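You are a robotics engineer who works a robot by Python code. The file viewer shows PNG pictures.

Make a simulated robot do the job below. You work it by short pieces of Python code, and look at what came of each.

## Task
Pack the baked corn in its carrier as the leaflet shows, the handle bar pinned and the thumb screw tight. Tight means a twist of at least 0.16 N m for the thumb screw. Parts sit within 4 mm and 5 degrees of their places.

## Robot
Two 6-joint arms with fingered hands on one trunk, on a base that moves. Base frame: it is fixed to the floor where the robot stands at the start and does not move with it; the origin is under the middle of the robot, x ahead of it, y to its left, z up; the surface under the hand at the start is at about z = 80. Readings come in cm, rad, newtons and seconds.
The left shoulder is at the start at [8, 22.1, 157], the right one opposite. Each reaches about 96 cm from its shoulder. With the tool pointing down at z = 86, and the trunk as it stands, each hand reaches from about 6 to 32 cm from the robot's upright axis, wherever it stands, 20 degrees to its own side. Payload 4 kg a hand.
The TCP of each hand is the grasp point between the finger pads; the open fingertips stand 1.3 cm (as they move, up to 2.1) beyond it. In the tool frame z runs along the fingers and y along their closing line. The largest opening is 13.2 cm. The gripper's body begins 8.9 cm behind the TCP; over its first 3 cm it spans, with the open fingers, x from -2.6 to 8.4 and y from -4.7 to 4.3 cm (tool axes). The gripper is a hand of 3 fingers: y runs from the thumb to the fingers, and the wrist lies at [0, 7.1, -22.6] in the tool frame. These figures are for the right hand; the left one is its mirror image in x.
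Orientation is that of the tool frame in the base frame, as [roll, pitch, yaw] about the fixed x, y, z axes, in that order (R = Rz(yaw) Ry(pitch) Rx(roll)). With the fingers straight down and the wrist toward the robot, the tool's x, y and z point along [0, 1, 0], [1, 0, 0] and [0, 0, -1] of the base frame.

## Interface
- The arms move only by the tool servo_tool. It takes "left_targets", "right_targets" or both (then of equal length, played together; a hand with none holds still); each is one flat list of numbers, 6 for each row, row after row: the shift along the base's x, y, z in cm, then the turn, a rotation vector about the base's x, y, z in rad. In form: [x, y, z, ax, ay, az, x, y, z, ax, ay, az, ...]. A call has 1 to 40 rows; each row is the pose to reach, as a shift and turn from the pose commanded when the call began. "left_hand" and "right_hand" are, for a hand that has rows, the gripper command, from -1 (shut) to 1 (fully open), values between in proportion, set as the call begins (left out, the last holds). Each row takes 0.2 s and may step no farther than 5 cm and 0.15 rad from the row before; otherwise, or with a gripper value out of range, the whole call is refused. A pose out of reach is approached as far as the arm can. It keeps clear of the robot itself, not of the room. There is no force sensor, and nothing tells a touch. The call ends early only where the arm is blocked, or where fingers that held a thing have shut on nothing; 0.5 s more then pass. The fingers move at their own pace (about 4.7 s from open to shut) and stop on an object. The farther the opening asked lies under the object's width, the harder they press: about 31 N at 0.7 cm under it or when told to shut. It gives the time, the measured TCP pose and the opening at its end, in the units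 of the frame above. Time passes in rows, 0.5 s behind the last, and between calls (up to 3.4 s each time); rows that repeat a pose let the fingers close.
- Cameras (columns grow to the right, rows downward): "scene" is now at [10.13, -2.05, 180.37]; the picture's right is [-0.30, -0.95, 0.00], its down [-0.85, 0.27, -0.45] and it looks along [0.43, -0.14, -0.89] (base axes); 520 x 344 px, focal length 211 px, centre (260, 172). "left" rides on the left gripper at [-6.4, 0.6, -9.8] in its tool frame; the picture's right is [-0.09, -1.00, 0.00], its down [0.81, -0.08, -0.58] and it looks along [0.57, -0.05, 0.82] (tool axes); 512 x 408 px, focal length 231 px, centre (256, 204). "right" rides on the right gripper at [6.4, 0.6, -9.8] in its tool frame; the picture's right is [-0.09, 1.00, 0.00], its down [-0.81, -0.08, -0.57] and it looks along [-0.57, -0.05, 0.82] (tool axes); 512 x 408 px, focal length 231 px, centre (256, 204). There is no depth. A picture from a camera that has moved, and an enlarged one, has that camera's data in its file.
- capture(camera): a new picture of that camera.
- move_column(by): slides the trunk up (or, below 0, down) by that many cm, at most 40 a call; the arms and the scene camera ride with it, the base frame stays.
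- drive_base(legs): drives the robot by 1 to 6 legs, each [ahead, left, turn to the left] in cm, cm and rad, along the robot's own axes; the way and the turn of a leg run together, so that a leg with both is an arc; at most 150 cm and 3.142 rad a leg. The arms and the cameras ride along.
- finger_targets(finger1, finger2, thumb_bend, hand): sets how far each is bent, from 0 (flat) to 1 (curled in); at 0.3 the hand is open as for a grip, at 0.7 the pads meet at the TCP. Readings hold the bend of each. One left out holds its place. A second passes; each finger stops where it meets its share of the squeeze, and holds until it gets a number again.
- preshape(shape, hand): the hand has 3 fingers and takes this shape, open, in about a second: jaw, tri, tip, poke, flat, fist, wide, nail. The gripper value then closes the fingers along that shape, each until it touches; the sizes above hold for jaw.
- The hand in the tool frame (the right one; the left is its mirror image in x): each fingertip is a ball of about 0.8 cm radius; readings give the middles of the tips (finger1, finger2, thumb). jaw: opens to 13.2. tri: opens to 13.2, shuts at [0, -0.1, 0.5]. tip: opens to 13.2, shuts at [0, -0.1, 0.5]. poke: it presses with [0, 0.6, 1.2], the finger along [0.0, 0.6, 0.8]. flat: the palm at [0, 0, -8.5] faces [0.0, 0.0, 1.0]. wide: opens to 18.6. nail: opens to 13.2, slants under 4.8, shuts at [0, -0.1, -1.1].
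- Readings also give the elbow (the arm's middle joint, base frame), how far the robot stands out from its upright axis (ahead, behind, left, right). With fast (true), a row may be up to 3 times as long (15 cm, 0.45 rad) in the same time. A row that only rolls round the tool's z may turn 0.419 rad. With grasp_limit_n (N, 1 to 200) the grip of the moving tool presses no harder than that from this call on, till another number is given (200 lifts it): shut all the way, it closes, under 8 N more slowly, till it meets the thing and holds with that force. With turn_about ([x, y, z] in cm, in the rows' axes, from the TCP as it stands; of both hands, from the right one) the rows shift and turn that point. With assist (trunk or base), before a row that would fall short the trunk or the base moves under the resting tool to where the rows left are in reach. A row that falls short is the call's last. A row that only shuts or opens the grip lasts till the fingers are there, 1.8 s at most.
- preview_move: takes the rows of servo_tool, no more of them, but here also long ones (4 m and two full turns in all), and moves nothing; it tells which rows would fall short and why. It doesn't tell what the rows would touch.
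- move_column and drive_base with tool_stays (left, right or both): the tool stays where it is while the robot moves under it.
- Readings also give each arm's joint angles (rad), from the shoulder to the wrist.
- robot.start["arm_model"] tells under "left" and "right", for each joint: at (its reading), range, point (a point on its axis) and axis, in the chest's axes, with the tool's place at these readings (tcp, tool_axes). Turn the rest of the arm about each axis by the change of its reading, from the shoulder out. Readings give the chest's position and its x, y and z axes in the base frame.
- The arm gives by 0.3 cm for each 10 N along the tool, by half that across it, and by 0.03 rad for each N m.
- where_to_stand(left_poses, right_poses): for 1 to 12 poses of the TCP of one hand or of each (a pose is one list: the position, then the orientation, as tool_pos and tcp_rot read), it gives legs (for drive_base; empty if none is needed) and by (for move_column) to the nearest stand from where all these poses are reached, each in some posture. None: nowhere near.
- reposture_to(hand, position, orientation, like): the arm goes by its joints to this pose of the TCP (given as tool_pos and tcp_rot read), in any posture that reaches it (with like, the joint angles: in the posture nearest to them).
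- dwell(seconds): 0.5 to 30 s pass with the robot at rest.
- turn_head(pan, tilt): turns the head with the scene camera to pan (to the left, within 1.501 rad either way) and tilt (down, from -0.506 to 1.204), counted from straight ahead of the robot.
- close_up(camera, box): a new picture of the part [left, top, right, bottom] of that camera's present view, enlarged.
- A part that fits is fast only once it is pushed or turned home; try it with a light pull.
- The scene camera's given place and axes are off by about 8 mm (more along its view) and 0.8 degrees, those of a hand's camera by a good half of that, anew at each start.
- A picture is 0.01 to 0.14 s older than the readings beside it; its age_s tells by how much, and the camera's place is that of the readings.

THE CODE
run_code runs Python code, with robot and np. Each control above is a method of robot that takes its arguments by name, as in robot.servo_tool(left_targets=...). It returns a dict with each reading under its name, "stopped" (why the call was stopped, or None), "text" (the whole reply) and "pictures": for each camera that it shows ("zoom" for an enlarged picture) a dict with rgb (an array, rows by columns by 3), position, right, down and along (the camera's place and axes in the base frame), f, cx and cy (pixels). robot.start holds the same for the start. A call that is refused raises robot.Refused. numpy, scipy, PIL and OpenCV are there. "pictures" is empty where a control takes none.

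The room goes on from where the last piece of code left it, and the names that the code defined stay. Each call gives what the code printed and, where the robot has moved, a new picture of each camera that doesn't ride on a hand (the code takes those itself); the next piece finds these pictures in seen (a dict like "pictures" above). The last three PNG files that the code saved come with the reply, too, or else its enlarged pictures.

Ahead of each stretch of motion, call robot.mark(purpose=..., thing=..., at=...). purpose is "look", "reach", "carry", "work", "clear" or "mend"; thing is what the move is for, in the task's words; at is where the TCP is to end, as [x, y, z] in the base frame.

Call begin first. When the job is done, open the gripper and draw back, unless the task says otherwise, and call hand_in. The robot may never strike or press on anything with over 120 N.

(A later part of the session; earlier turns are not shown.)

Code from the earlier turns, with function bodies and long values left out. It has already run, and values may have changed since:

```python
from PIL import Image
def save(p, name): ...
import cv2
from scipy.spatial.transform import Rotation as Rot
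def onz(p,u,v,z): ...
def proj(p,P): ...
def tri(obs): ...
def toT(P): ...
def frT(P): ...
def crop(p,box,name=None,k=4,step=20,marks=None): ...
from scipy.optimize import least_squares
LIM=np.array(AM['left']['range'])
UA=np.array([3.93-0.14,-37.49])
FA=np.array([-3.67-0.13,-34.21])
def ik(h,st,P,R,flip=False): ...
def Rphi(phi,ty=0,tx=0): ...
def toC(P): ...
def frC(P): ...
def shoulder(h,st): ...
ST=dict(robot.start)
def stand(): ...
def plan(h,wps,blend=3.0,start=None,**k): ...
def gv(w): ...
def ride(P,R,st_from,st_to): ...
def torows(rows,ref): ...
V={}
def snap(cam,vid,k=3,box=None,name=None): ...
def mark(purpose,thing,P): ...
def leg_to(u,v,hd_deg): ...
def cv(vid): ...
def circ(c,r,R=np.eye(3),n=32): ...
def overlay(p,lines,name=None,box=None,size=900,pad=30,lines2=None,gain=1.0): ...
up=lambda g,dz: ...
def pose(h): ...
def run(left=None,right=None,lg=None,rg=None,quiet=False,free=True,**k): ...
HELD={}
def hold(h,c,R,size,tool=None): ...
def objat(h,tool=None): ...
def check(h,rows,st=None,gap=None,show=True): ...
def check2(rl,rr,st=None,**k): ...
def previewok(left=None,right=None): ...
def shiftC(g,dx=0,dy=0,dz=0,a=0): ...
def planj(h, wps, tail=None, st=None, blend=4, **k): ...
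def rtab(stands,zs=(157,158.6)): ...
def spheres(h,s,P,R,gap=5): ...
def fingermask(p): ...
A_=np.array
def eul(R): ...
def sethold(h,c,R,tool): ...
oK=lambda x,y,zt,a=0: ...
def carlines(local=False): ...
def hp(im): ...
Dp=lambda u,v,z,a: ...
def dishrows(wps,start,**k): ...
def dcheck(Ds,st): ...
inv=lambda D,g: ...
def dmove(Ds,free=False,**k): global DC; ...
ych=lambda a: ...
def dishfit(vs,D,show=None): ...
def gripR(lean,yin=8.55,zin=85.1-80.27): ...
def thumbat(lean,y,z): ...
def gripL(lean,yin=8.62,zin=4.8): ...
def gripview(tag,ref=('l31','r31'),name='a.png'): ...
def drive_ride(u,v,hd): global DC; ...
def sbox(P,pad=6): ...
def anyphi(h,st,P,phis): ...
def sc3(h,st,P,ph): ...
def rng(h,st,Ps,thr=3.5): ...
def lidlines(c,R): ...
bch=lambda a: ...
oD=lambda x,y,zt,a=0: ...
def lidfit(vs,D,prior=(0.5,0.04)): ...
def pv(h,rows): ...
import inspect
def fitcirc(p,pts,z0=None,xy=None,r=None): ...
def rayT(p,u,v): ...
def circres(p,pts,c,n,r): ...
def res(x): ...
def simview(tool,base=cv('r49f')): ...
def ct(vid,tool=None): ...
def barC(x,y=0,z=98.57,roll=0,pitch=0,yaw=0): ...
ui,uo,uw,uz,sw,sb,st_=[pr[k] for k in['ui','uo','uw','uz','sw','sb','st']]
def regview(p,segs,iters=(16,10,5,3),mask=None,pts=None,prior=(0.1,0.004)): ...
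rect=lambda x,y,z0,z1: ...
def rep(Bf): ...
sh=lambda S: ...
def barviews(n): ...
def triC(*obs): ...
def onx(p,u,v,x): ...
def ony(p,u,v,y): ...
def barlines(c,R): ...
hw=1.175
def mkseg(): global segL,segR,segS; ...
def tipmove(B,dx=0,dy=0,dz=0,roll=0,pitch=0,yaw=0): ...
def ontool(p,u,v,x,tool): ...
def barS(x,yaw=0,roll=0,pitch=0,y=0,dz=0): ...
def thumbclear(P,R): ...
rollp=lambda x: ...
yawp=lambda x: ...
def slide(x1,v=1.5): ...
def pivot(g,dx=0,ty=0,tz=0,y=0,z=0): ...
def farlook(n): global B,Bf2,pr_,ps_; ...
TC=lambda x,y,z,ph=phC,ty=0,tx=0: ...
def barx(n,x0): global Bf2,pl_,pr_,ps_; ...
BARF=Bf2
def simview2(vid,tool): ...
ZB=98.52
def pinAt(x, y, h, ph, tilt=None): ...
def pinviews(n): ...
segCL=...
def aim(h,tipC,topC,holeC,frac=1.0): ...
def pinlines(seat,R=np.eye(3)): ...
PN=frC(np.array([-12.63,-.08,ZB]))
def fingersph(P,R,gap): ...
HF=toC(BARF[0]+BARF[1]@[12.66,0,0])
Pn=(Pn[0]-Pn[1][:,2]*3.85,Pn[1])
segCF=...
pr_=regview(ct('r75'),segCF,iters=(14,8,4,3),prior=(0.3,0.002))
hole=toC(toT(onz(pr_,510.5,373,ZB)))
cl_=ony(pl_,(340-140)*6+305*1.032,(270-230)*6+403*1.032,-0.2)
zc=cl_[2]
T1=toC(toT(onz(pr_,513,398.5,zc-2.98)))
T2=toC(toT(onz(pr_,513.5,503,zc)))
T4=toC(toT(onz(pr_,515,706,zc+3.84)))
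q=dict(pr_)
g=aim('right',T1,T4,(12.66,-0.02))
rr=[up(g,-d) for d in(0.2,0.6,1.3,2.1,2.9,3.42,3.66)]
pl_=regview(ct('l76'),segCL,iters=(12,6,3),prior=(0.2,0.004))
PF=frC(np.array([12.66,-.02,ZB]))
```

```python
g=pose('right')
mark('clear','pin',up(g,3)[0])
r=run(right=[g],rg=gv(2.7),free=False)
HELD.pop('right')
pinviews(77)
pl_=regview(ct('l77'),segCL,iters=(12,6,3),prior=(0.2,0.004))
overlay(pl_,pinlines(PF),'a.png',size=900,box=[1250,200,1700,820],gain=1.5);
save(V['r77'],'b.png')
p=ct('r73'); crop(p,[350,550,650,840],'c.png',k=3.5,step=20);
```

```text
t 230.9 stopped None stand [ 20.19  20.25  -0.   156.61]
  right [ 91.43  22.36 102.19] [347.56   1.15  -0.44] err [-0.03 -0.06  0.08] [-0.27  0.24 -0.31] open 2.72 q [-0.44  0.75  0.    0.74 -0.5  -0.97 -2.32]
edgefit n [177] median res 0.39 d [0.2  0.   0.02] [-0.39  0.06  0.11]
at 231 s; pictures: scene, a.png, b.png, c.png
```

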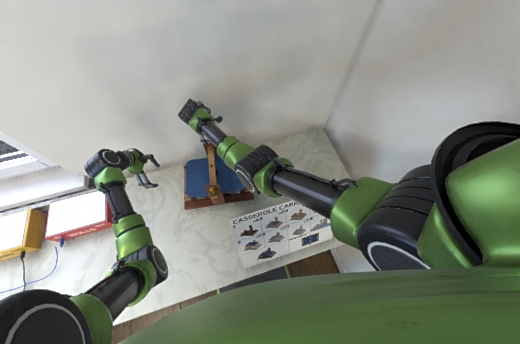

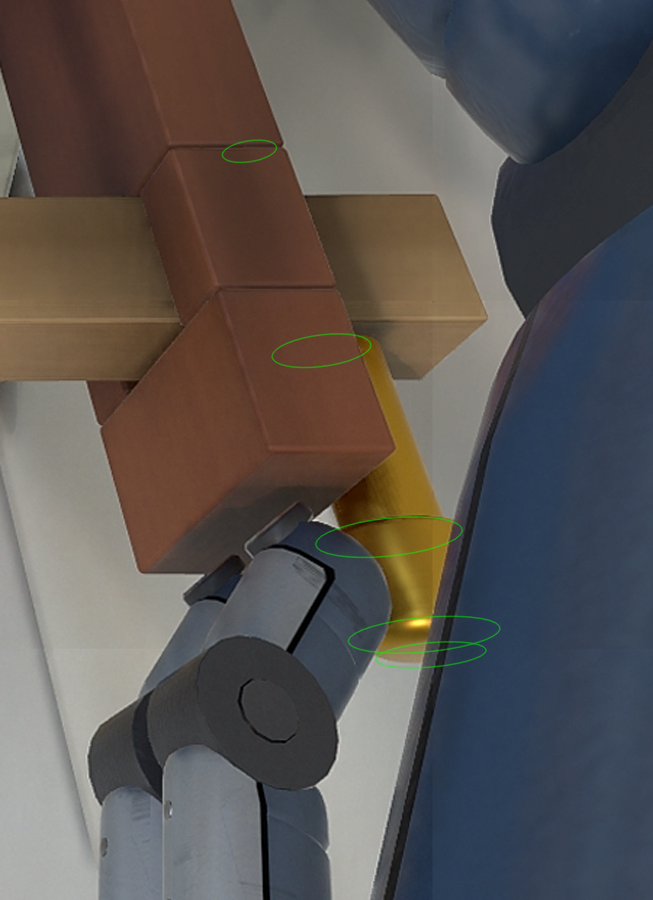

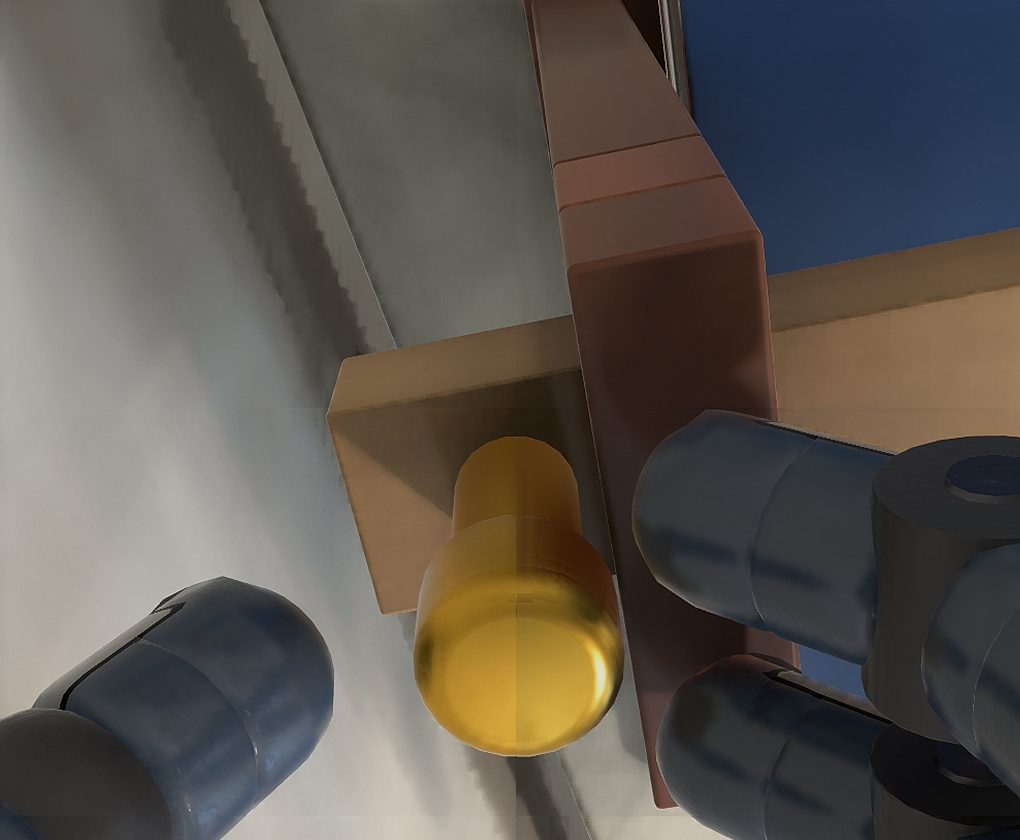

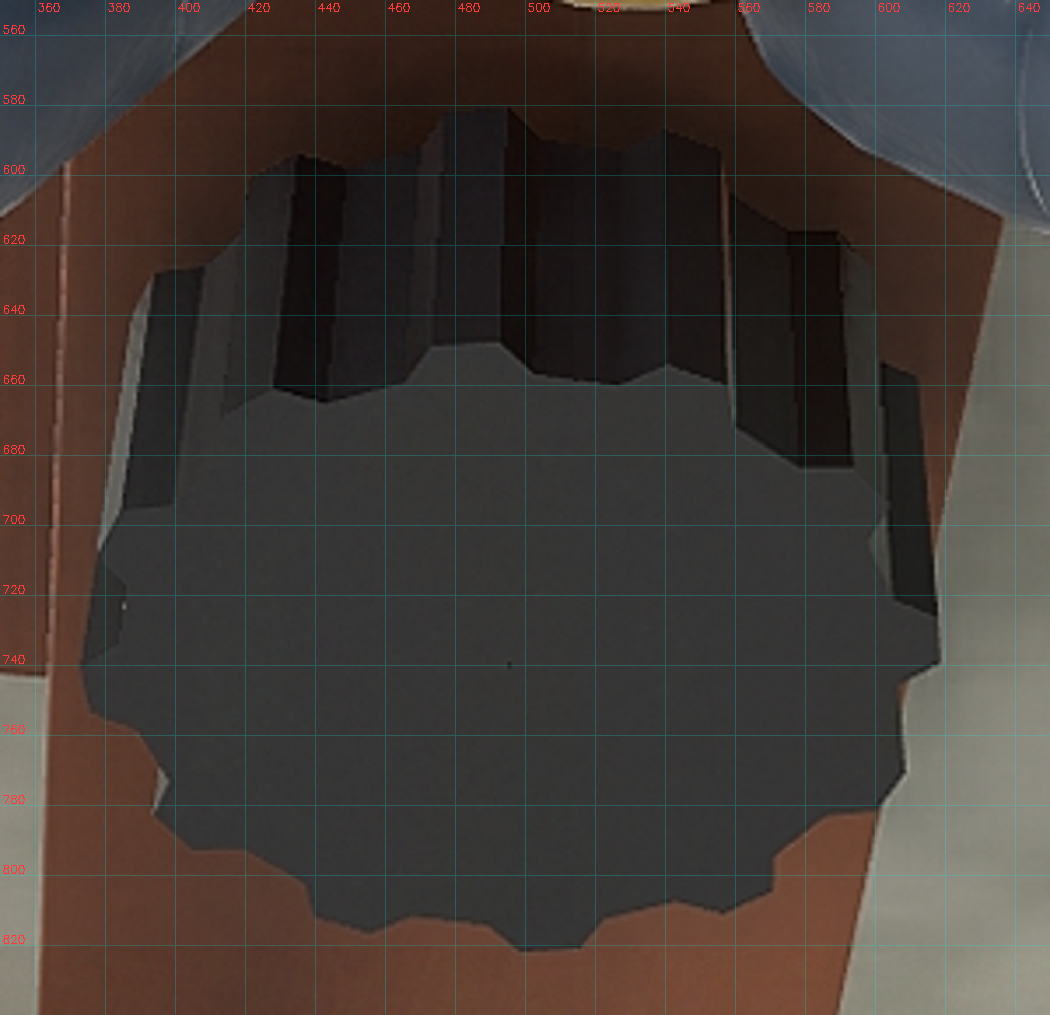

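```python
X,e=tri([(ct('r73'),495.5,740),(ct('r46'),880,207)]); print(toT(X),e)
zt=toT(X)[2]
print(fitcirc(ct('r73'),[(483,648),(549,657),(598,689),(618,732),(605,776),(563,808),(507,821),(448,814),(399,788),(374,747),(381,702),(420,665)],z0=zt))
c=toT(X)[:2]
print(fitcirc(ct('r73'),[(486,581),(548,590),(594,621),(428,598)],xy=c,r=1.68))
# rectify leaflet
def leafrect(p,v0,v1,s0,s1,k=40):
    d=np.array([50.9-35.0,0,106.9-80]);d/=np.linalg.norm(d)
    vv,ss=np.meshgrid(np.arange(v1,v0,-1/k),np.arange(s1,s0,-1/k))
    W=np.array([35.0-.25,0,80.15])+ss[...,None]*d+vv[...,None]*np.array([0,1,0])
    uv=proj(p,frT(W.reshape(-1,3))).reshape(vv.shape+(2,)).astype(np.float32)
    return cv2.remap(np.asarray(p['rgb']).astype(np.uint8),uv[...,0]-.5,uv[...,1]-.5,cv2.INTER_CUBIC)
Image.fromarray(leafrect(ct('r72'),-21,-13,10,20,80)).save('a.png')
snap('scene','s77f',k=6,box=[222,180,345,275])
Image.fromarray(leafrect(cv('s77f'),-21,23,0,32,34)).save('b.png')
```

```text
[ 40.03  -30.56   88.386] [0.0020246567680812797, 0.00202465676808686]
((np.float64(88.38550713781966), array([ 40.027, -30.558]), np.float64(1.6865915683279327)), np.float64(0.010501028564428028))
((np.float64(86.97607252806617), array([ 40.03, -30.56]), 1.68), np.float64(0.0038156115614453867))
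at 231 s; pictures: a.png, b.png
```

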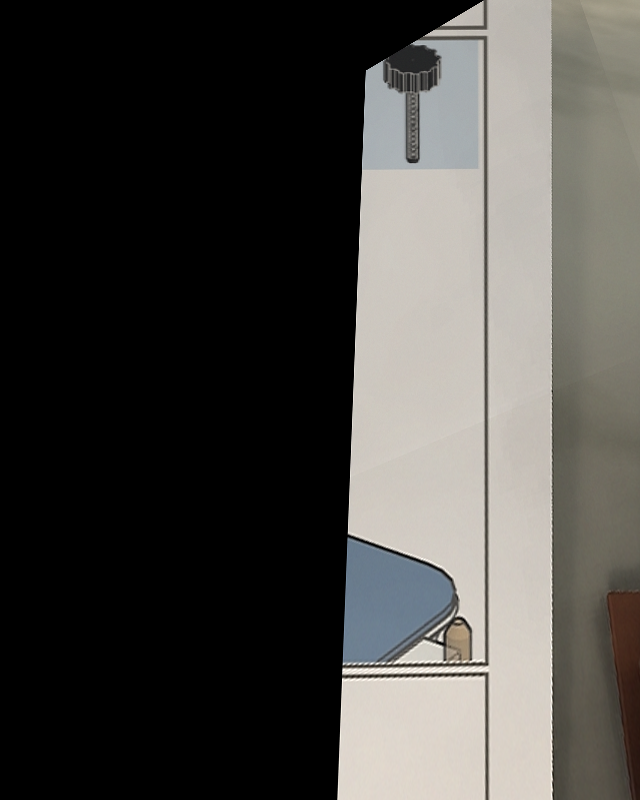

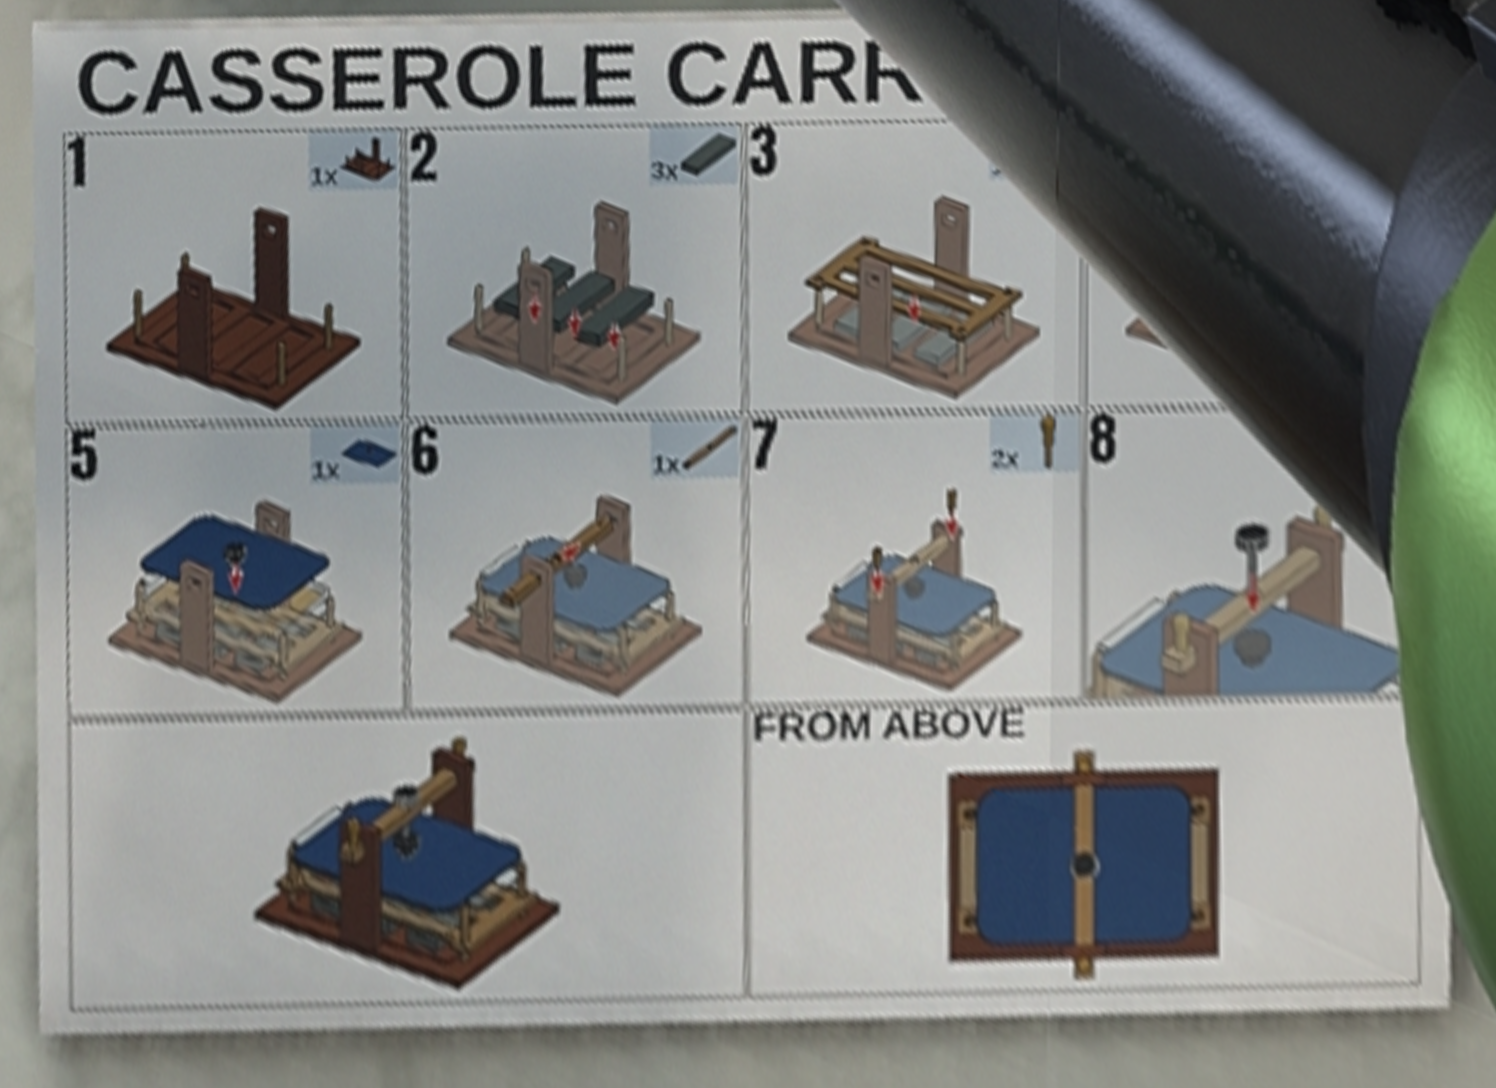

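```python
SC=np.array([40.03,-30.56,88.39]); R=Rphi(205); OFFS=np.array([-0.05,0.22,0])
gS=(np.array([SC[0],SC[1],88.25])-R@OFFS,R)
g=pose('right')
rr=planj('right',[shiftC(g,-0.1,0,3.2),((75,-6,107),Rphi(305,0,-3)),((58,-31,105),Rphi(250,0,-10)),up(gS,6.5)],tail=[up(gS,3.5)],blend=2.5)
check('right',rr,gap=4.8); ok=previewok(right=rr)
print([toC(P).round(1) for P,R in rr[:5]])
```

```text
right 28 rows; margin 0.28 jump 0.11 zmin 90.4 {'wall': 0.5, 'leaf': 6.0, 'upr': 1.5, 'dow': 13.6}  q_end [ 0.97 -0.18  0.    1.73 -0.69 -1.66 -1.43]
['every row is in reach']
[array([ 13. ,  -0. , 103.4]), array([ 12.9,  -0.9, 105.2]), array([ 12.9,  -4. , 105.1]), array([ 12.4,  -7.9, 104.9]), array([ 11.6, -11.7, 104.9])]
at 231 s; pictures: scene
```

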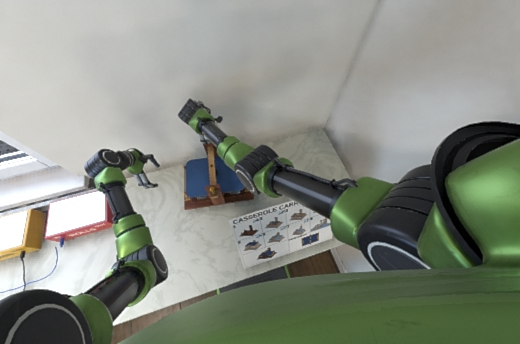

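```python
rr=planj('right',[shiftC(g,-0.1,0,3.2),((75,-6,107),Rphi(305,0,-3)),((58,-31,105),Rphi(250,0,-10)),up(gS,6.5)],tail=[up(gS,5)],blend=2.5)
check('right',rr,gap=2.7)
mark('reach','thumb screw',gS[0])
r=run(right=rr)
def screwlines(top,R=np.eye(3),L=5.8):
    top=np.array(top,float); f=lambda z:top+R@np.array([0,0,-z])
    return [circ(f(0),1.69,R),circ(f(1.41),1.69,R),circ(f(1.41+L),.4,R),np.array([f(0),f(1.41+L)])]
snap('right','r78',k=4,box=[150,60,370,230])
overlay(ct('r78'),screwlines(SC),'a.png',size=1000,box=[0,0,880,680]);
snap('left','l78',k=6,box=[140,230,430,408]); pl_=regview(ct('l78'),segCL,iters=(12,6,3),prior=(0.2,0.004))
overlay(pl_,pinlines(PF)+pinlines(PN),'b.png',size=1400,box=[0,0,1740,1068],gain=1.4);
```

```text
right 27 rows; margin 0.28 jump 0.11 zmin 91.9 {'wall': 1.0, 'leaf': 6.5, 'upr': 1.5, 'dow': 13.7}  q_end [ 0.97 -0.18  0.    1.77 -0.69 -1.69 -1.46]
t 237.5 stopped None stand [ 20.06  20.09  -0.   156.48]
  right [ 39.65 -30.65  93.33] [204.82   0.11   0.03] err [-0.16 -0.04  0.08] [ 0.09  0.08 -0.18] open 2.71 q [ 0.97 -0.18  0.    1.77 -0.69 -1.7  -1.45]
edgefit n [187] median res 0.60 d [0.21 0.12 0.  ] [-0.52  0.08  0.07]
at 237 s; pictures: scene, a.png, b.png
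```

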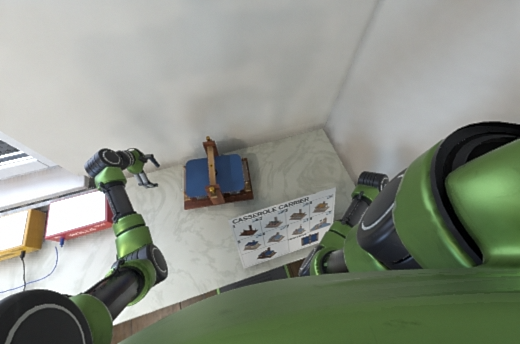

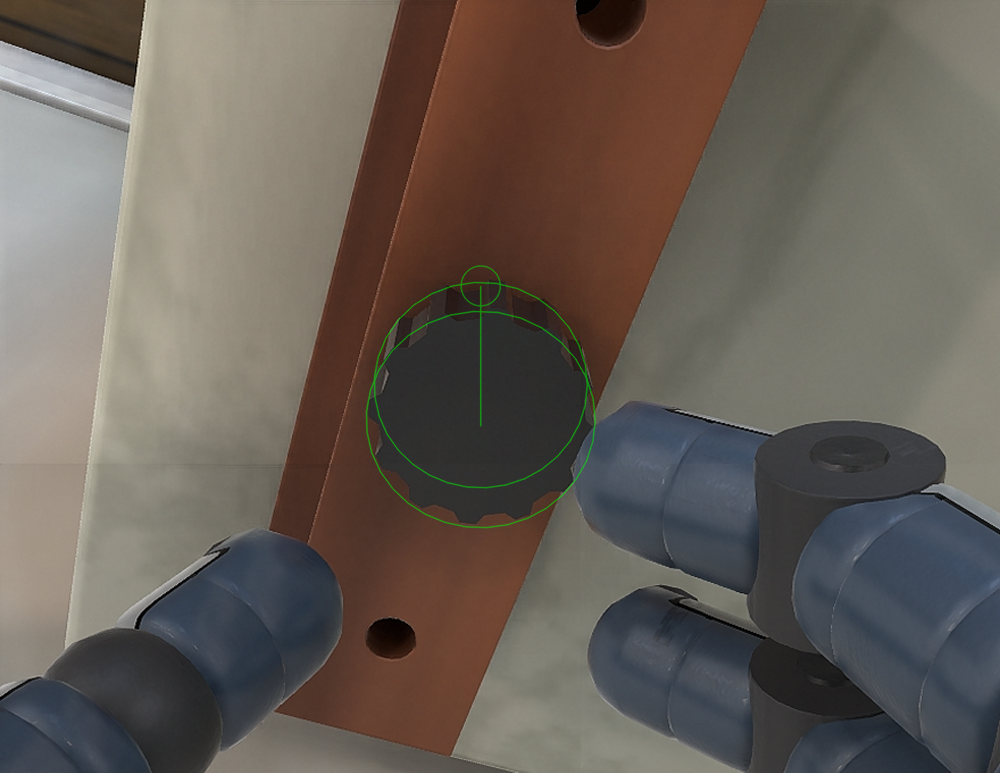

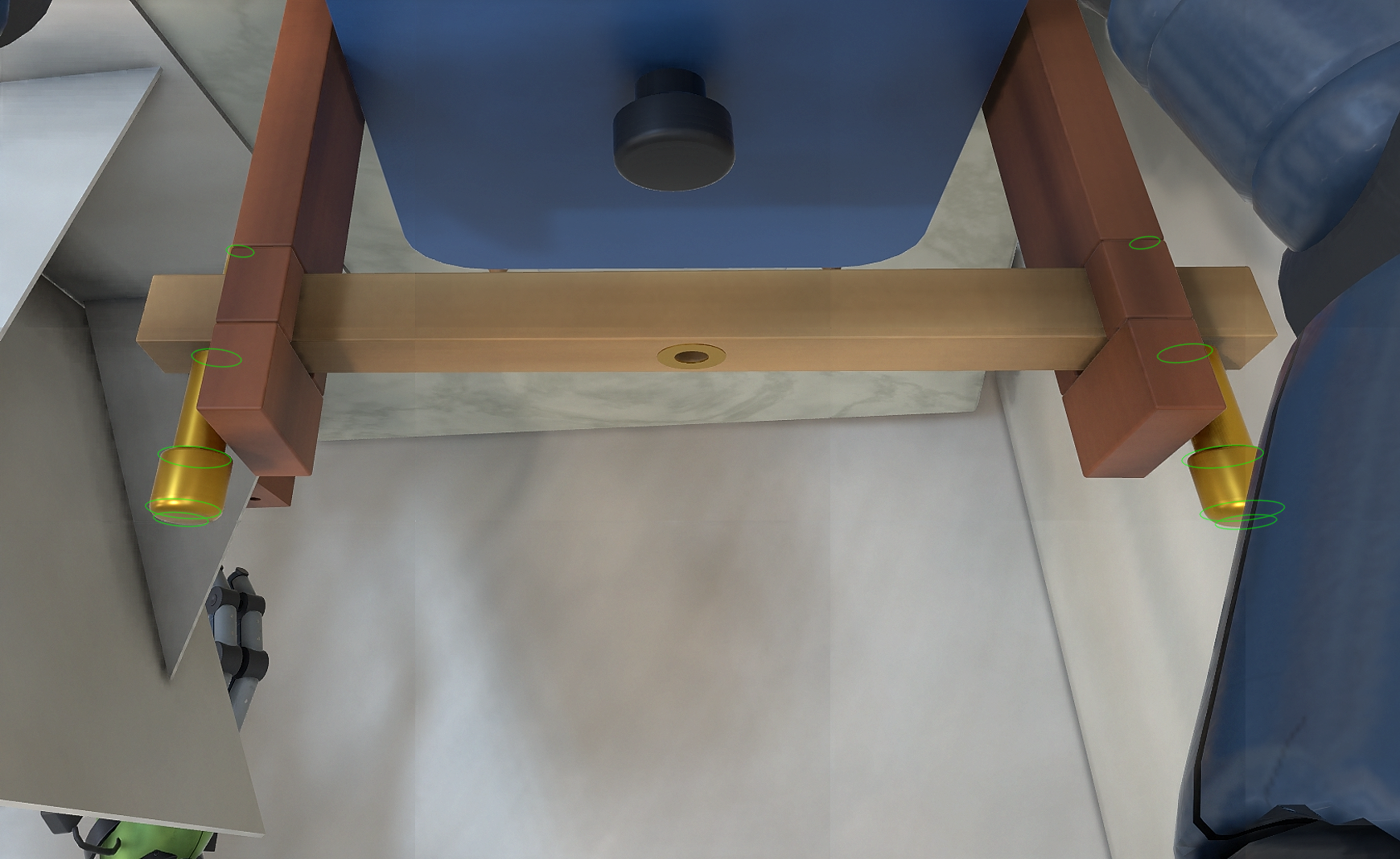

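```python
SC=np.array([40.01,-30.52,88.39]); R=Rphi(205)
gS=(np.array([SC[0],SC[1],88.2])-R@OFFS,R)
rr=[up(gS,d) for d in(4.5,3.7,2.8,1.8,0.9,0.3,0)]
r=run(right=rr,rg=gv(4.7))
r=run(right=[pose('right')],rg=-1,grasp_limit_n=18,free=False)
print({k:np.round(v,2) for k,v in ST.items() if 'right' in k and ('tip' in k or 'bend' in k)})
p=snap('right','r79',k=5,box=[150,100,370,270])
overlay(ct('r79'),screwlines(SC),'a.png',size=1100,box=[0,0,1100,850]);
```

```text
t 239.3 stopped None stand [ 20.07  20.09  -0.   156.48]
  right [ 39.75 -30.53  88.32] [204.82   0.17   0.03] err [-0.04  0.03  0.12] [ 0.14  0.1  -0.18] open 4.67 q [ 0.96 -0.16  0.    1.61 -0.68 -1.59 -1.36]
t 241.0 stopped None stand [ 20.07  20.09  -0.   156.48]
  right [ 39.72 -30.51  88.29] [204.65   0.23   0.03] err [-0.06  0.04  0.06] [ 0.16  0.1  -0.3 ] open 2.59 q [ 0.96 -0.16  0.    1.61 -0.68 -1.59 -1.36]
{'right_bend': array([0.63, 0.62, 0.62]), 'right_fingertips': array([[ 1.25,  1.97,  0.48],
       [-1.22,  2.19,  0.57],
       [ 0.03, -1.96,  0.24]])}
at 241 s; pictures: scene, a.png
```

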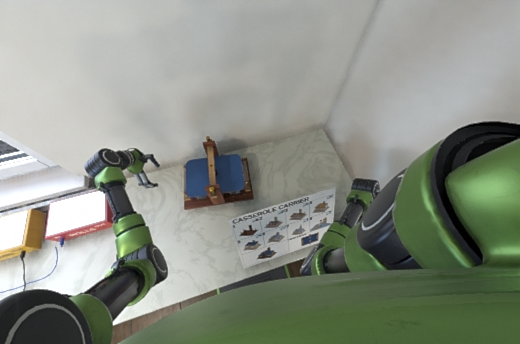

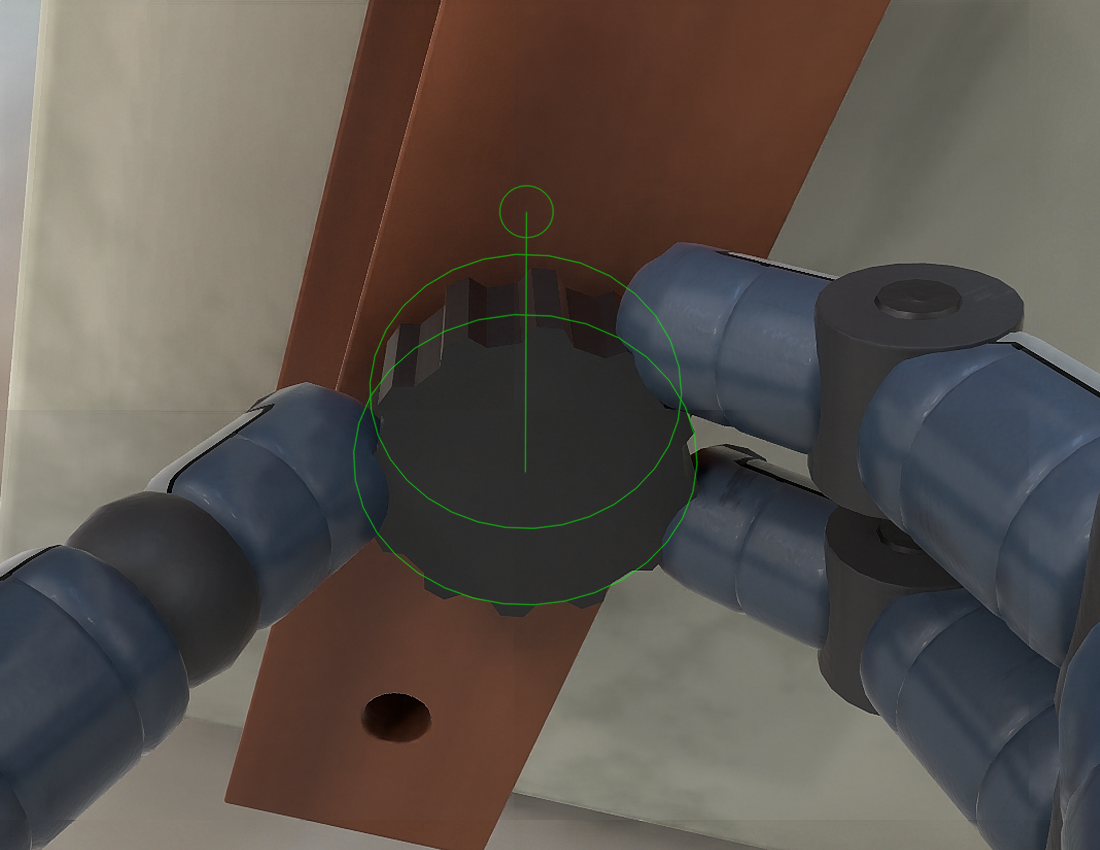

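```python
g=pose('right')
rr=plan('right',[up(g,7.5)],v=1.5); check('right',rr)
mark('carry','thumb screw',frC(np.array([0,0,101.])))
r=run(right=rr)
print({k:np.round(v,2) for k,v in ST.items() if 'right' in k and ('tip' in k or 'bend' in k)})
p=snap('right','r80',k=6,box=[180,90,340,240]); q=dict(p); q['rgb']=np.clip(255*(q['rgb']/255.)**0.65,0,255)
crop(q,[180,100,700,850],'a.png',k=1.6,step=40);
```

```text
right 6 rows; margin 0.25 jump 0.05 zmin 88.1 {'wall': 12.0, 'leaf': 4.9, 'upr': 41.6, 'dow': 43.3}  q_end [ 0.96 -0.19  0.    1.85 -0.7  -1.76 -1.5 ]
t 242.8 stopped None stand [ 20.07  20.09  -0.   156.48]
  right [ 40.04 -30.47  95.65] [204.65   0.11   0.03] err [ 0.26  0.09 -0.08] [ 0.05  0.05 -0.3 ] open 2.53 q [ 0.96 -0.19  0.    1.85 -0.7  -1.76 -1.49]
{'right_bend': array([0.63, 0.62, 0.62]), 'right_fingertips': array([[ 1.19,  1.93,  0.51],
       [-1.22,  2.06,  0.44],
       [ 0.03, -1.96,  0.24]])}
at 243 s; pictures: scene, a.png
```

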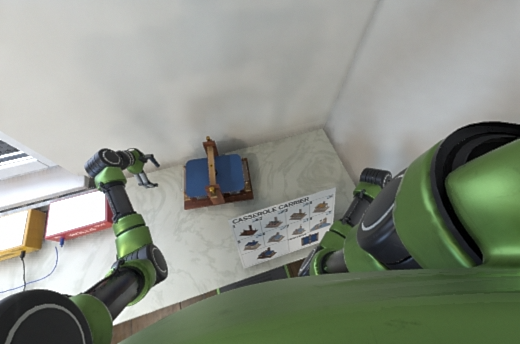

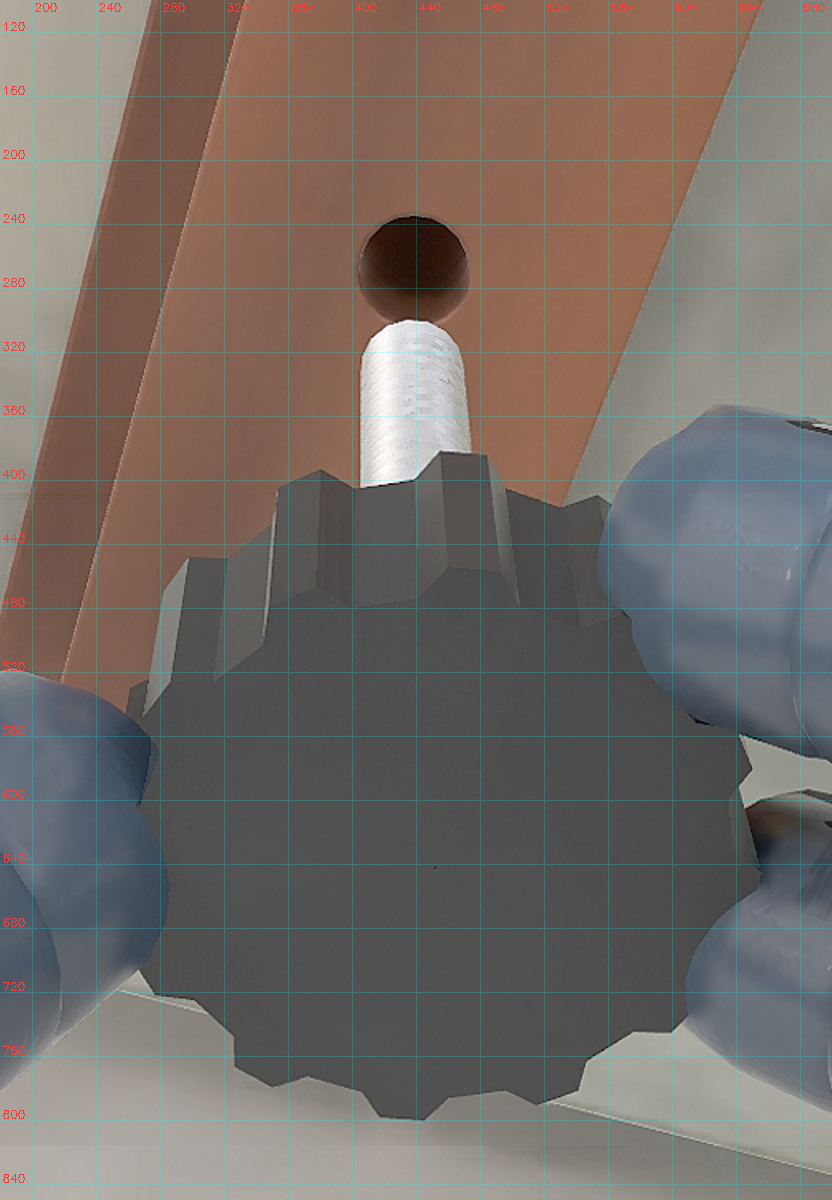

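```python
p=ct('r80')
top=[(477,456),(362,473),(278,536),(273,712),(338,773),(431,799),(528,786),(605,738),(655,648),(646,570)]
bot=[(470,383),(367,399),(290,459),(558,413)]
tip=[(406,330),(412,313),(424,303),(438,300),(452,303),(464,313),(470,330)]
def res(x):
    c=x[:3]; n=Rot.from_rotvec([x[3],x[4],0]).as_matrix()[:,2]
    o=circres(p,top,c,n,1.687)+circres(p,bot,c-1.41*n,n,1.68)+circres(p,tip,c-x[5]*n,n,x[6])
    return np.r_[np.array(o)/0.01,(proj(p,frT(c))-[452,642])/0.5,(x[6]-0.4)/0.02]
s=least_squares(res,[40,-30.5,95.9,0,0,7.2,.4],loss='soft_l1'); print(s.x,np.degrees(s.x[3:5]),np.abs(s.fun).max())
Rs=Rot.from_rotvec([s.x[3],s.x[4],0]).as_matrix()
hold('right',s.x[:3],Rs,(1,1,1)); HELD['right']=(HELD['right'][0],HELD['right'][1],np.array([[0,0,-z_] for z_ in np.linspace(0,7.6,9)])); print(HELD['right'][0],HELD['right'][1][:,2])
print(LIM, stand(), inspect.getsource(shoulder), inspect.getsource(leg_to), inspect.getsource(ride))
AX=frC(np.array([0,0,100.5]))
def stroke(h,st,zs=(100.2,101.2),mg=0.04):
    ok=[];q6=[]
    for ph in range(0,360,5):
        ss=[ik(h,st,np.array([AX[0],AX[1],z_]),Rphi(ph)) for z_ in zs]
        ok.append(all(s_ is not None and s_['margin']>mg for s_ in ss))
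    best=(0,0,0); ok2=ok+ok; i=0
    for i in range(72):
        j=i
        while j<i+72 and ok2[j]: j+=1
        if j-i-1>best[0]/5: best=((j-i-1)*5,i*5,(j-1)*5)
    return best
st=stand(); print(stroke('right',st),stroke('left',st))
st2=np.array(st); st2[3]+=2; print(stroke('right',st2),stroke('left',st2))
```

```text
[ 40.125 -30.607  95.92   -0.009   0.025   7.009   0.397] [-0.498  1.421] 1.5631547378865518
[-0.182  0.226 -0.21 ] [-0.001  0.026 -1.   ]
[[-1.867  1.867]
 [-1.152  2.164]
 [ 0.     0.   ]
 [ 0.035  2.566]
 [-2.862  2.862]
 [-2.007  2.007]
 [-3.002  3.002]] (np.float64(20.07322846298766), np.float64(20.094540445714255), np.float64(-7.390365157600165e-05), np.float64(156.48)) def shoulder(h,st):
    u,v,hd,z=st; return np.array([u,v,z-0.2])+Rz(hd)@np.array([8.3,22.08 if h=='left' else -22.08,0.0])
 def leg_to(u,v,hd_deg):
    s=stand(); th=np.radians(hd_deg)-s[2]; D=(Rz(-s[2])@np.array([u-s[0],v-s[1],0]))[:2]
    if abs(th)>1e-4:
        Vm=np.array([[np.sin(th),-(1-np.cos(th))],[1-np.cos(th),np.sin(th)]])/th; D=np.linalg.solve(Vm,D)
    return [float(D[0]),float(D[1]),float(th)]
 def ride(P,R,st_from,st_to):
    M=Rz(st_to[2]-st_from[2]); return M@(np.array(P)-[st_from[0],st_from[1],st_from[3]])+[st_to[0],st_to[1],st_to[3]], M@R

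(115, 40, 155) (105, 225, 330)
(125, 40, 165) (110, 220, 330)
at 243 s; pictures: none, as the robot has not moved
```

```python
for zc in(156.5,158.5):
    print('z',zc)
    for hd in(0,20):
        for u in(20,23,26,29):
            print(hd,u,[(v,)+stroke('right',(u,v,np.radians(hd),zc)) for v in(20,26,32,38,44)])
```

```text
z 156.5
0 20 [(20, 115, 40, 155), (26, 110, 30, 140), (32, 105, 25, 130), (38, 100, 20, 120), (44, 95, 15, 110)]
0 23 [(20, 110, 270, 380), (26, 100, 35, 135), (32, 100, 25, 125), (38, 95, 20, 115), (44, 90, 15, 105)]
0 26 [(20, 100, 40, 140), (26, 95, 35, 130), (32, 90, 30, 120), (38, 90, 20, 110), (44, 90, 15, 105)]
0 29 [(20, 95, 45, 140), (26, 95, 35, 130), (32, 90, 30, 120), (38, 90, 20, 110), (44, 90, 265, 355)]
20 20 [(20, 95, 40, 135), (26, 95, 30, 125), (32, 90, 25, 115), (38, 90, 15, 105), (44, 85, 10, 95)]
20 23 [(20, 95, 285, 380), (26, 90, 30, 120), (32, 90, 275, 365), (38, 90, 15, 105), (44, 85, 10, 95)]
20 26 [(20, 90, 40, 130), (26, 90, 285, 375), (32, 85, 25, 110), (38, 85, 15, 100), (44, 85, 5, 90)]
20 29 [(20, 85, 45, 130), (26, 85, 35, 120), (32, 85, 25, 110), (38, 85, 15, 100), (44, 85, 5, 90)]
z 158.5
0 20 [(20, 125, 40, 165), (26, 120, 30, 150), (32, 110, 25, 135), (38, 105, 20, 125), (44, 100, 15, 115)]
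0 23 [(20, 115, 40, 155), (26, 110, 265, 375), (32, 105, 25, 130), (38, 100, 20, 120), (44, 95, 15, 110)]
0 26 [(20, 105, 40, 145), (26, 100, 35, 135), (32, 95, 30, 125), (38, 95, 20, 115), (44, 95, 15, 110)]
0 29 [(20, 100, 45, 145), (26, 100, 35, 135), (32, 95, 30, 125), (38, 95, 20, 115), (44, 95, 260, 355)]
20 20 [(20, 105, 35, 140), (26, 100, 30, 130), (32, 95, 25, 120), (38, 95, 15, 110), (44, 90, 10, 100)]
20 23 [(20, 100, 280, 380), (26, 95, 30, 125), (32, 95, 270, 365), (38, 95, 15, 110), (44, 95, 5, 100)]
20 26 [(20, 95, 40, 135), (26, 95, 280, 375), (32, 90, 25, 115), (38, 90, 15, 105), (44, 90, 5, 95)]
20 29 [(20, 95, 290, 385), (26, 90, 35, 125), (32, 90, 25, 115), (38, 90, 15, 105), (44, 90, 5, 95)]
at 243 s; pictures: none, as the robot has not moved
```

```python
for ph in range(10,-360,-30):
    s_=ik('right',stand(),AX,Rphi(ph)); print(ph%360,s_['q'].round(2),round(s_['margin'],3),round(s_['D'],1))
for zc in(156.5,158.5):
    for u in(12,14,15,16,17,18,19):
        print(zc,u,[(v,)+stroke('right',(u,v,0,zc),mg=0.03) for v in(12,16,20)])
```

```text
10 [-0.52  0.32  0.    1.39 -0.25 -1.06 -2.74] 0.257 59.9
340 [-0.58  0.39  0.    1.3  -0.57 -1.27 -2.16] 0.737 61.7
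310 [-0.6   0.49  0.    1.13 -0.69 -1.55 -1.68] 0.456 64.7
280 [-0.59  0.63  0.    0.91 -0.65 -1.81 -1.22] 0.201 67.8
250 [-0.56  0.76  0.    0.66 -0.44 -1.97 -0.72] 0.038 70.3
220 [-0.5   0.88  0.    0.43 -0.14 -2.   -0.21] 0.006 71.7
190 [-0.45  0.87  0.    0.46  0.19 -2.    0.29] 0.004 71.5
160 [-0.4   0.74  0.    0.7   0.49 -1.95  0.81] 0.056 70.0
130 [-0.36  0.6   0.    0.95  0.67 -1.77  1.3 ] 0.238 67.3
100 [-0.36  0.47  0.    1.16  0.69 -1.5   1.75] 0.503 64.1
70 [-0.39  0.37  0.    1.32  0.53 -1.23  2.24] 0.757 61.3
40 [-0.45  0.32  0.    1.4   0.18 -1.04  2.86] 0.147 59.8
10 [-0.52  0.32  0.    1.39 -0.25 -1.06 -2.74] 0.257 59.9
156.5 12 [(12, 40, 40, 80), (16, 60, 35, 95), (20, 70, 35, 105)]
156.5 14 [(12, 55, 40, 95), (16, 70, 40, 110), (20, 85, 35, 120)]
156.5 15 [(12, 65, 320, 385), (16, 80, 300, 380), (20, 90, 35, 125)]
156.5 16 [(12, 70, 40, 110), (16, 85, 40, 125), (20, 100, 35, 135)]
156.5 17 [(12, 75, 40, 115), (16, 90, 40, 130), (20, 110, 35, 145)]
156.5 18 [(12, 85, 300, 385), (16, 100, 40, 140), (20, 120, 35, 155)]
156.5 19 [(12, 90, 295, 385), (16, 110, 40, 150), (20, 130, 35, 165)]
158.5 12 [(12, 25, 40, 65), (16, 50, 35, 85), (20, 60, 35, 95)]
158.5 14 [(12, 45, 40, 85), (16, 65, 35, 100), (20, 75, 35, 110)]
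158.5 15 [(12, 55, 40, 95), (16, 70, 310, 380), (20, 85, 35, 120)]
158.5 16 [(12, 60, 40, 100), (16, 75, 40, 115), (20, 90, 35, 125)]
158.5 17 [(12, 70, 40, 110), (16, 80, 40, 120), (20, 100, 35, 135)]
158.5 18 [(12, 75, 40, 115), (16, 90, 40, 130), (20, 110, 35, 145)]
158.5 19 [(12, 80, 45, 125), (16, 95, 40, 135), (20, 120, 35, 155)]
at 243 s; pictures: none, as the robot has not moved
```

```python
def scrTool(ph,z,tx=-4,off=(-0.1,0.22,0.4),c=None):
    R=Rphi(ph,0,tx); c=AXS if c is None else c
    return (np.array([c[0],c[1],z])-R@np.array(off),R)
AXS=frC(np.array([0.02,-0.05,0]))
for tx in(-1.5,-4,-6):
    for z_ in(99.8,101.5):
        print(tx,z_,[round(ik('right',stand(),*scrTool(ph,z_,tx))['margin'],2) for ph in(382,378,374,250,220,200,180,150,42,38,34)])
PL=7.15
g=pose('right')
rr=planj('right',[up(g,1.5),((58,-31,106),Rphi(250,0,-10)),((71,-6,108),Rphi(310,0,-3)),pinAt(0,-3,2.8,368)],tail=[pinAt(0.02,-0.05,2.0,374),pinAt(0.02,-0.05,0.7,374)],blend=3)
check2([pose('left')],rr); previewok(right=rr)
print([(toC(objat('right',x)[0])-[0,0,PL]).round(1) for x in rr[-12:]])
check2([pose('left')],[scrTool(ph,100) for ph in range(378,38,-10)],gap=4.5);
```

```text
-1.5 99.8 [np.float64(-0.02), np.float64(0.07), np.float64(0.16), np.float64(0.03), np.float64(-0.03), np.float64(-0.03), np.float64(-0.01), np.float64(0.11), np.float64(0.19), np.float64(0.1), np.float64(0.01)]
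-1.5 101.5 [np.float64(-0.02), np.float64(0.06), np.float64(0.15), np.float64(-0.02), np.float64(-0.11), np.float64(-0.11), np.float64(-0.07), np.float64(0.06), np.float64(0.18), np.float64(0.09), np.float64(0.01)]
-4 99.8 [np.float64(-0.02), np.float64(0.06), np.float64(0.15), np.float64(0.03), np.float64(-0.05), np.float64(-0.06), np.float64(-0.02), np.float64(0.12), np.float64(0.18), np.float64(0.09), np.float64(0.01)]
-4 101.5 [np.float64(-0.03), np.float64(0.06), np.float64(0.14), np.float64(-0.02), np.float64(-0.12), np.float64(-0.12), np.float64(-0.08), np.float64(0.07), np.float64(0.17), np.float64(0.08), np.float64(0.0)]
-6 99.8 [np.float64(-0.03), np.float64(0.06), np.float64(0.14), np.float64(0.04), np.float64(-0.06), np.float64(-0.06), np.float64(-0.02), np.float64(0.13), np.float64(0.17), np.float64(0.08), np.float64(0.0)]
-6 101.5 [np.float64(-0.03), np.float64(0.05), np.float64(0.13), np.float64(-0.02), np.float64(-0.12), np.float64(-0.12), np.float64(-0.08), np.float64(0.08), np.float64(0.16), np.float64(0.08), np.float64(-0.0)]
left 1 rows; margin 0.34 jump 0.00 zmin 99.4 {'wall': 11.7, 'leaf': 21.4, 'upr': 18.9, 'dow': 12.3}  q_end [ 0.24  0.24  0.    1.51  0.5  -1.22  2.67]
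right 27 rows; margin 0.12 jump 0.09 zmin 95.6 {'wall': 8.7, 'leaf': 6.7, 'upr': 8.6, 'dow': 16.8} ('obj', {'wall': 14.8, 'leaf': 10.6, 'upr': 10.3, 'dow': 12.3}) q_end [-0.5   0.36  0.    1.51 -0.17 -1.22 -2.88]
arm-arm 18.9
['every row is in reach']
[array([ -3.2, -29.5, 101. ]), array([ -2. , -26.4, 100.9]), array([ -1.1, -23.1, 100.8]), array([ -0.3, -19.6, 100.8]), array([  0.2, -16. , 100.8]), array([  0.5, -12.3, 100.9]), array([  0.5,  -8.7, 101. ]), array([  0.3,  -5.6, 101.2]), array([  0.1,  -3.1, 101.2]), array([  0. ,  -1.3, 100.8]), array([  0. ,  -0.3, 100. ]), array([ 0. , -0. , 99.2])]
left 1 rows; margin 0.34 jump 0.00 zmin 99.4 {'wall': 12.4, 'leaf': 21.4, 'upr': 19.0, 'dow': 12.3}  q_end [ 0.24  0.24  0.    1.51  0.5  -1.22  2.67]
right 34 rows; margin -0.07 jump 0.21 zmin 98.8 {'wall': 9.6, 'leaf': 8.2, 'upr': 4.7, 'dow': 14.7} ('obj', {'wall': 19.8, 'leaf': 28.1, 'upr': 10.0, 'dow': 15.3}) q_end [-0.44  0.38  0.    1.32  0.25 -1.12  2.7 ]
arm-arm 13.5
at 243 s; pictures: scene
```

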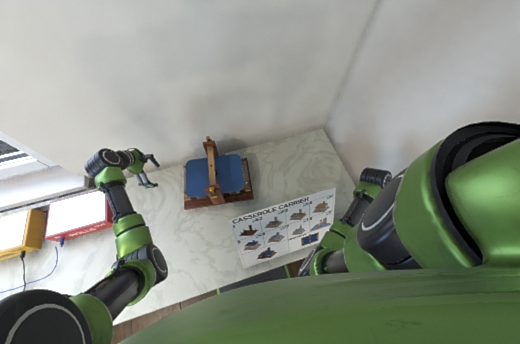

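```python
def mm(st,z_,tx):
    ss=[ik('right',st,*scrTool(ph,z_,tx)) for ph in range(140,275,10)]
    if any(s_ is None for s_ in ss): return '   none    '
    return '%5.2f/%4.2f'%(min(2.007+s_['q'][5] for s_ in ss),min(s_['q'][3] for s_ in ss))
st=stand()
for dz,du in[(0,0),(2,0),(2,1),(2,2),(2,3),(2,-1)]:
    print('dz',dz,'du',du)
    for z_ in(99.6,100.4,101.2): print('  ',z_,[mm((st[0]+du,st[1],0,st[3]+dz),z_,tx) for tx in(-6,-4,-2,0,2,4,6)])
print(np.arctan2(UA[0],-UA[1])-np.arctan2(FA[0],-FA[1]))
```

```text
dz 0 du 0
   99.6 ['-0.06/0.76', '-0.05/0.67', '-0.03/0.56', ' 0.01/0.39', '   none    ', '   none    ', '   none    ']
   100.4 ['-0.09/0.80', '-0.08/0.72', '-0.07/0.62', '-0.04/0.48', '   none    ', '   none    ', '   none    ']
   101.2 ['-0.12/0.83', '-0.11/0.76', '-0.10/0.67', '-0.08/0.55', '-0.04/0.36', '   none    ', '   none    ']
dz 2 du 0
   99.6 [' 0.02/0.65', ' 0.05/0.54', ' 0.09/0.34', '   none    ', '   none    ', '   none    ', '   none    ']
   100.4 ['-0.01/0.70', ' 0.00/0.60', ' 0.04/0.46', '   none    ', '   none    ', '   none    ', '   none    ']
   101.2 ['-0.04/0.74', '-0.03/0.65', '-0.01/0.53', ' 0.04/0.32', '   none    ', '   none    ', '   none    ']
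dz 2 du 1
   99.6 ['-0.02/0.74', '-0.01/0.65', ' 0.02/0.53', ' 0.06/0.32', '   none    ', '   none    ', '   none    ']
   100.4 ['-0.05/0.78', '-0.04/0.70', '-0.02/0.59', ' 0.01/0.45', '   none    ', '   none    ', '   none    ']
   101.2 ['-0.08/0.82', '-0.07/0.74', '-0.06/0.65', '-0.04/0.52', ' 0.01/0.29', '   none    ', '   none    ']
dz 2 du 2
   99.6 ['-0.05/0.82', '-0.05/0.74', '-0.04/0.64', '-0.01/0.52', ' 0.04/0.28', '   none    ', '   none    ']
   100.4 ['-0.08/0.85', '-0.08/0.78', '-0.07/0.69', '-0.05/0.59', '-0.02/0.43', '   none    ', '   none    ']
   101.2 ['-0.11/0.89', '-0.11/0.82', '-0.10/0.74', '-0.09/0.64', '-0.06/0.52', '-0.02/0.23', '   none    ']
dz 2 du 3
   99.6 ['-0.08/0.88', '-0.08/0.81', '-0.08/0.73', '-0.06/0.64', '-0.04/0.51', '   none    ', '   none    ']
   100.4 ['-0.11/0.92', '-0.11/0.85', '-0.11/0.77', '-0.10/0.69', '-0.08/0.58', '-0.04/0.42', '   none    ']
   101.2 ['-0.13/0.95', '-0.14/0.88', '-0.14/0.81', '-0.13/0.73', '-0.12/0.63', '-0.09/0.50', '   none    ']
dz 2 du -1
   99.6 [' 0.08/0.54', ' 0.13/0.35', '   none    ', '   none    ', '   none    ', '   none    ', '   none    ']
   100.4 [' 0.04/0.60', ' 0.07/0.46', '   none    ', '   none    ', '   none    ', '   none    ', '   none    ']
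   101.2 ['-0.00/0.65', ' 0.02/0.54', ' 0.07/0.34', '   none    ', '   none    ', '   none    ', '   none    ']
0.21137646984693312
at 243 s; pictures: none, as the robot has not moved
```

```python
base=rr[::2]+[rr[-1]]
def pvs(z_,tx):
    rows=base+[scrTool(ph,z_,tx) for ph in np.linspace(376,40,22)]
    t=robot.preview_move(right_targets=torows(rows,pose('right')))['text']; print(z_,tx,len(base),[l[:330] for l in t.split('\n') if 'fingertips' not in l])
for z_,tx in[(100.4,0),(100.4,1),(98.4,-2),(98.4,-3),(97.6,-3),(97.6,-4),(99.2,-1),(99.2,0),(99.6,0)]: pvs(z_,tx)
```

```text
100.4 0 15 ['every row is in reach']
100.4 1 15 ['every row is in reach']
98.4 -2 15 ['every row is in reach']
98.4 -3 15 ['every row is in reach']
97.6 -3 15 ['every row is in reach']
97.6 -4 15 ['every row is in reach']
99.2 -1 15 ['every row is in reach']
99.2 0 15 ['every row is in reach']
99.6 0 15 ['every row is in reach']
at 243 s; pictures: scene
```

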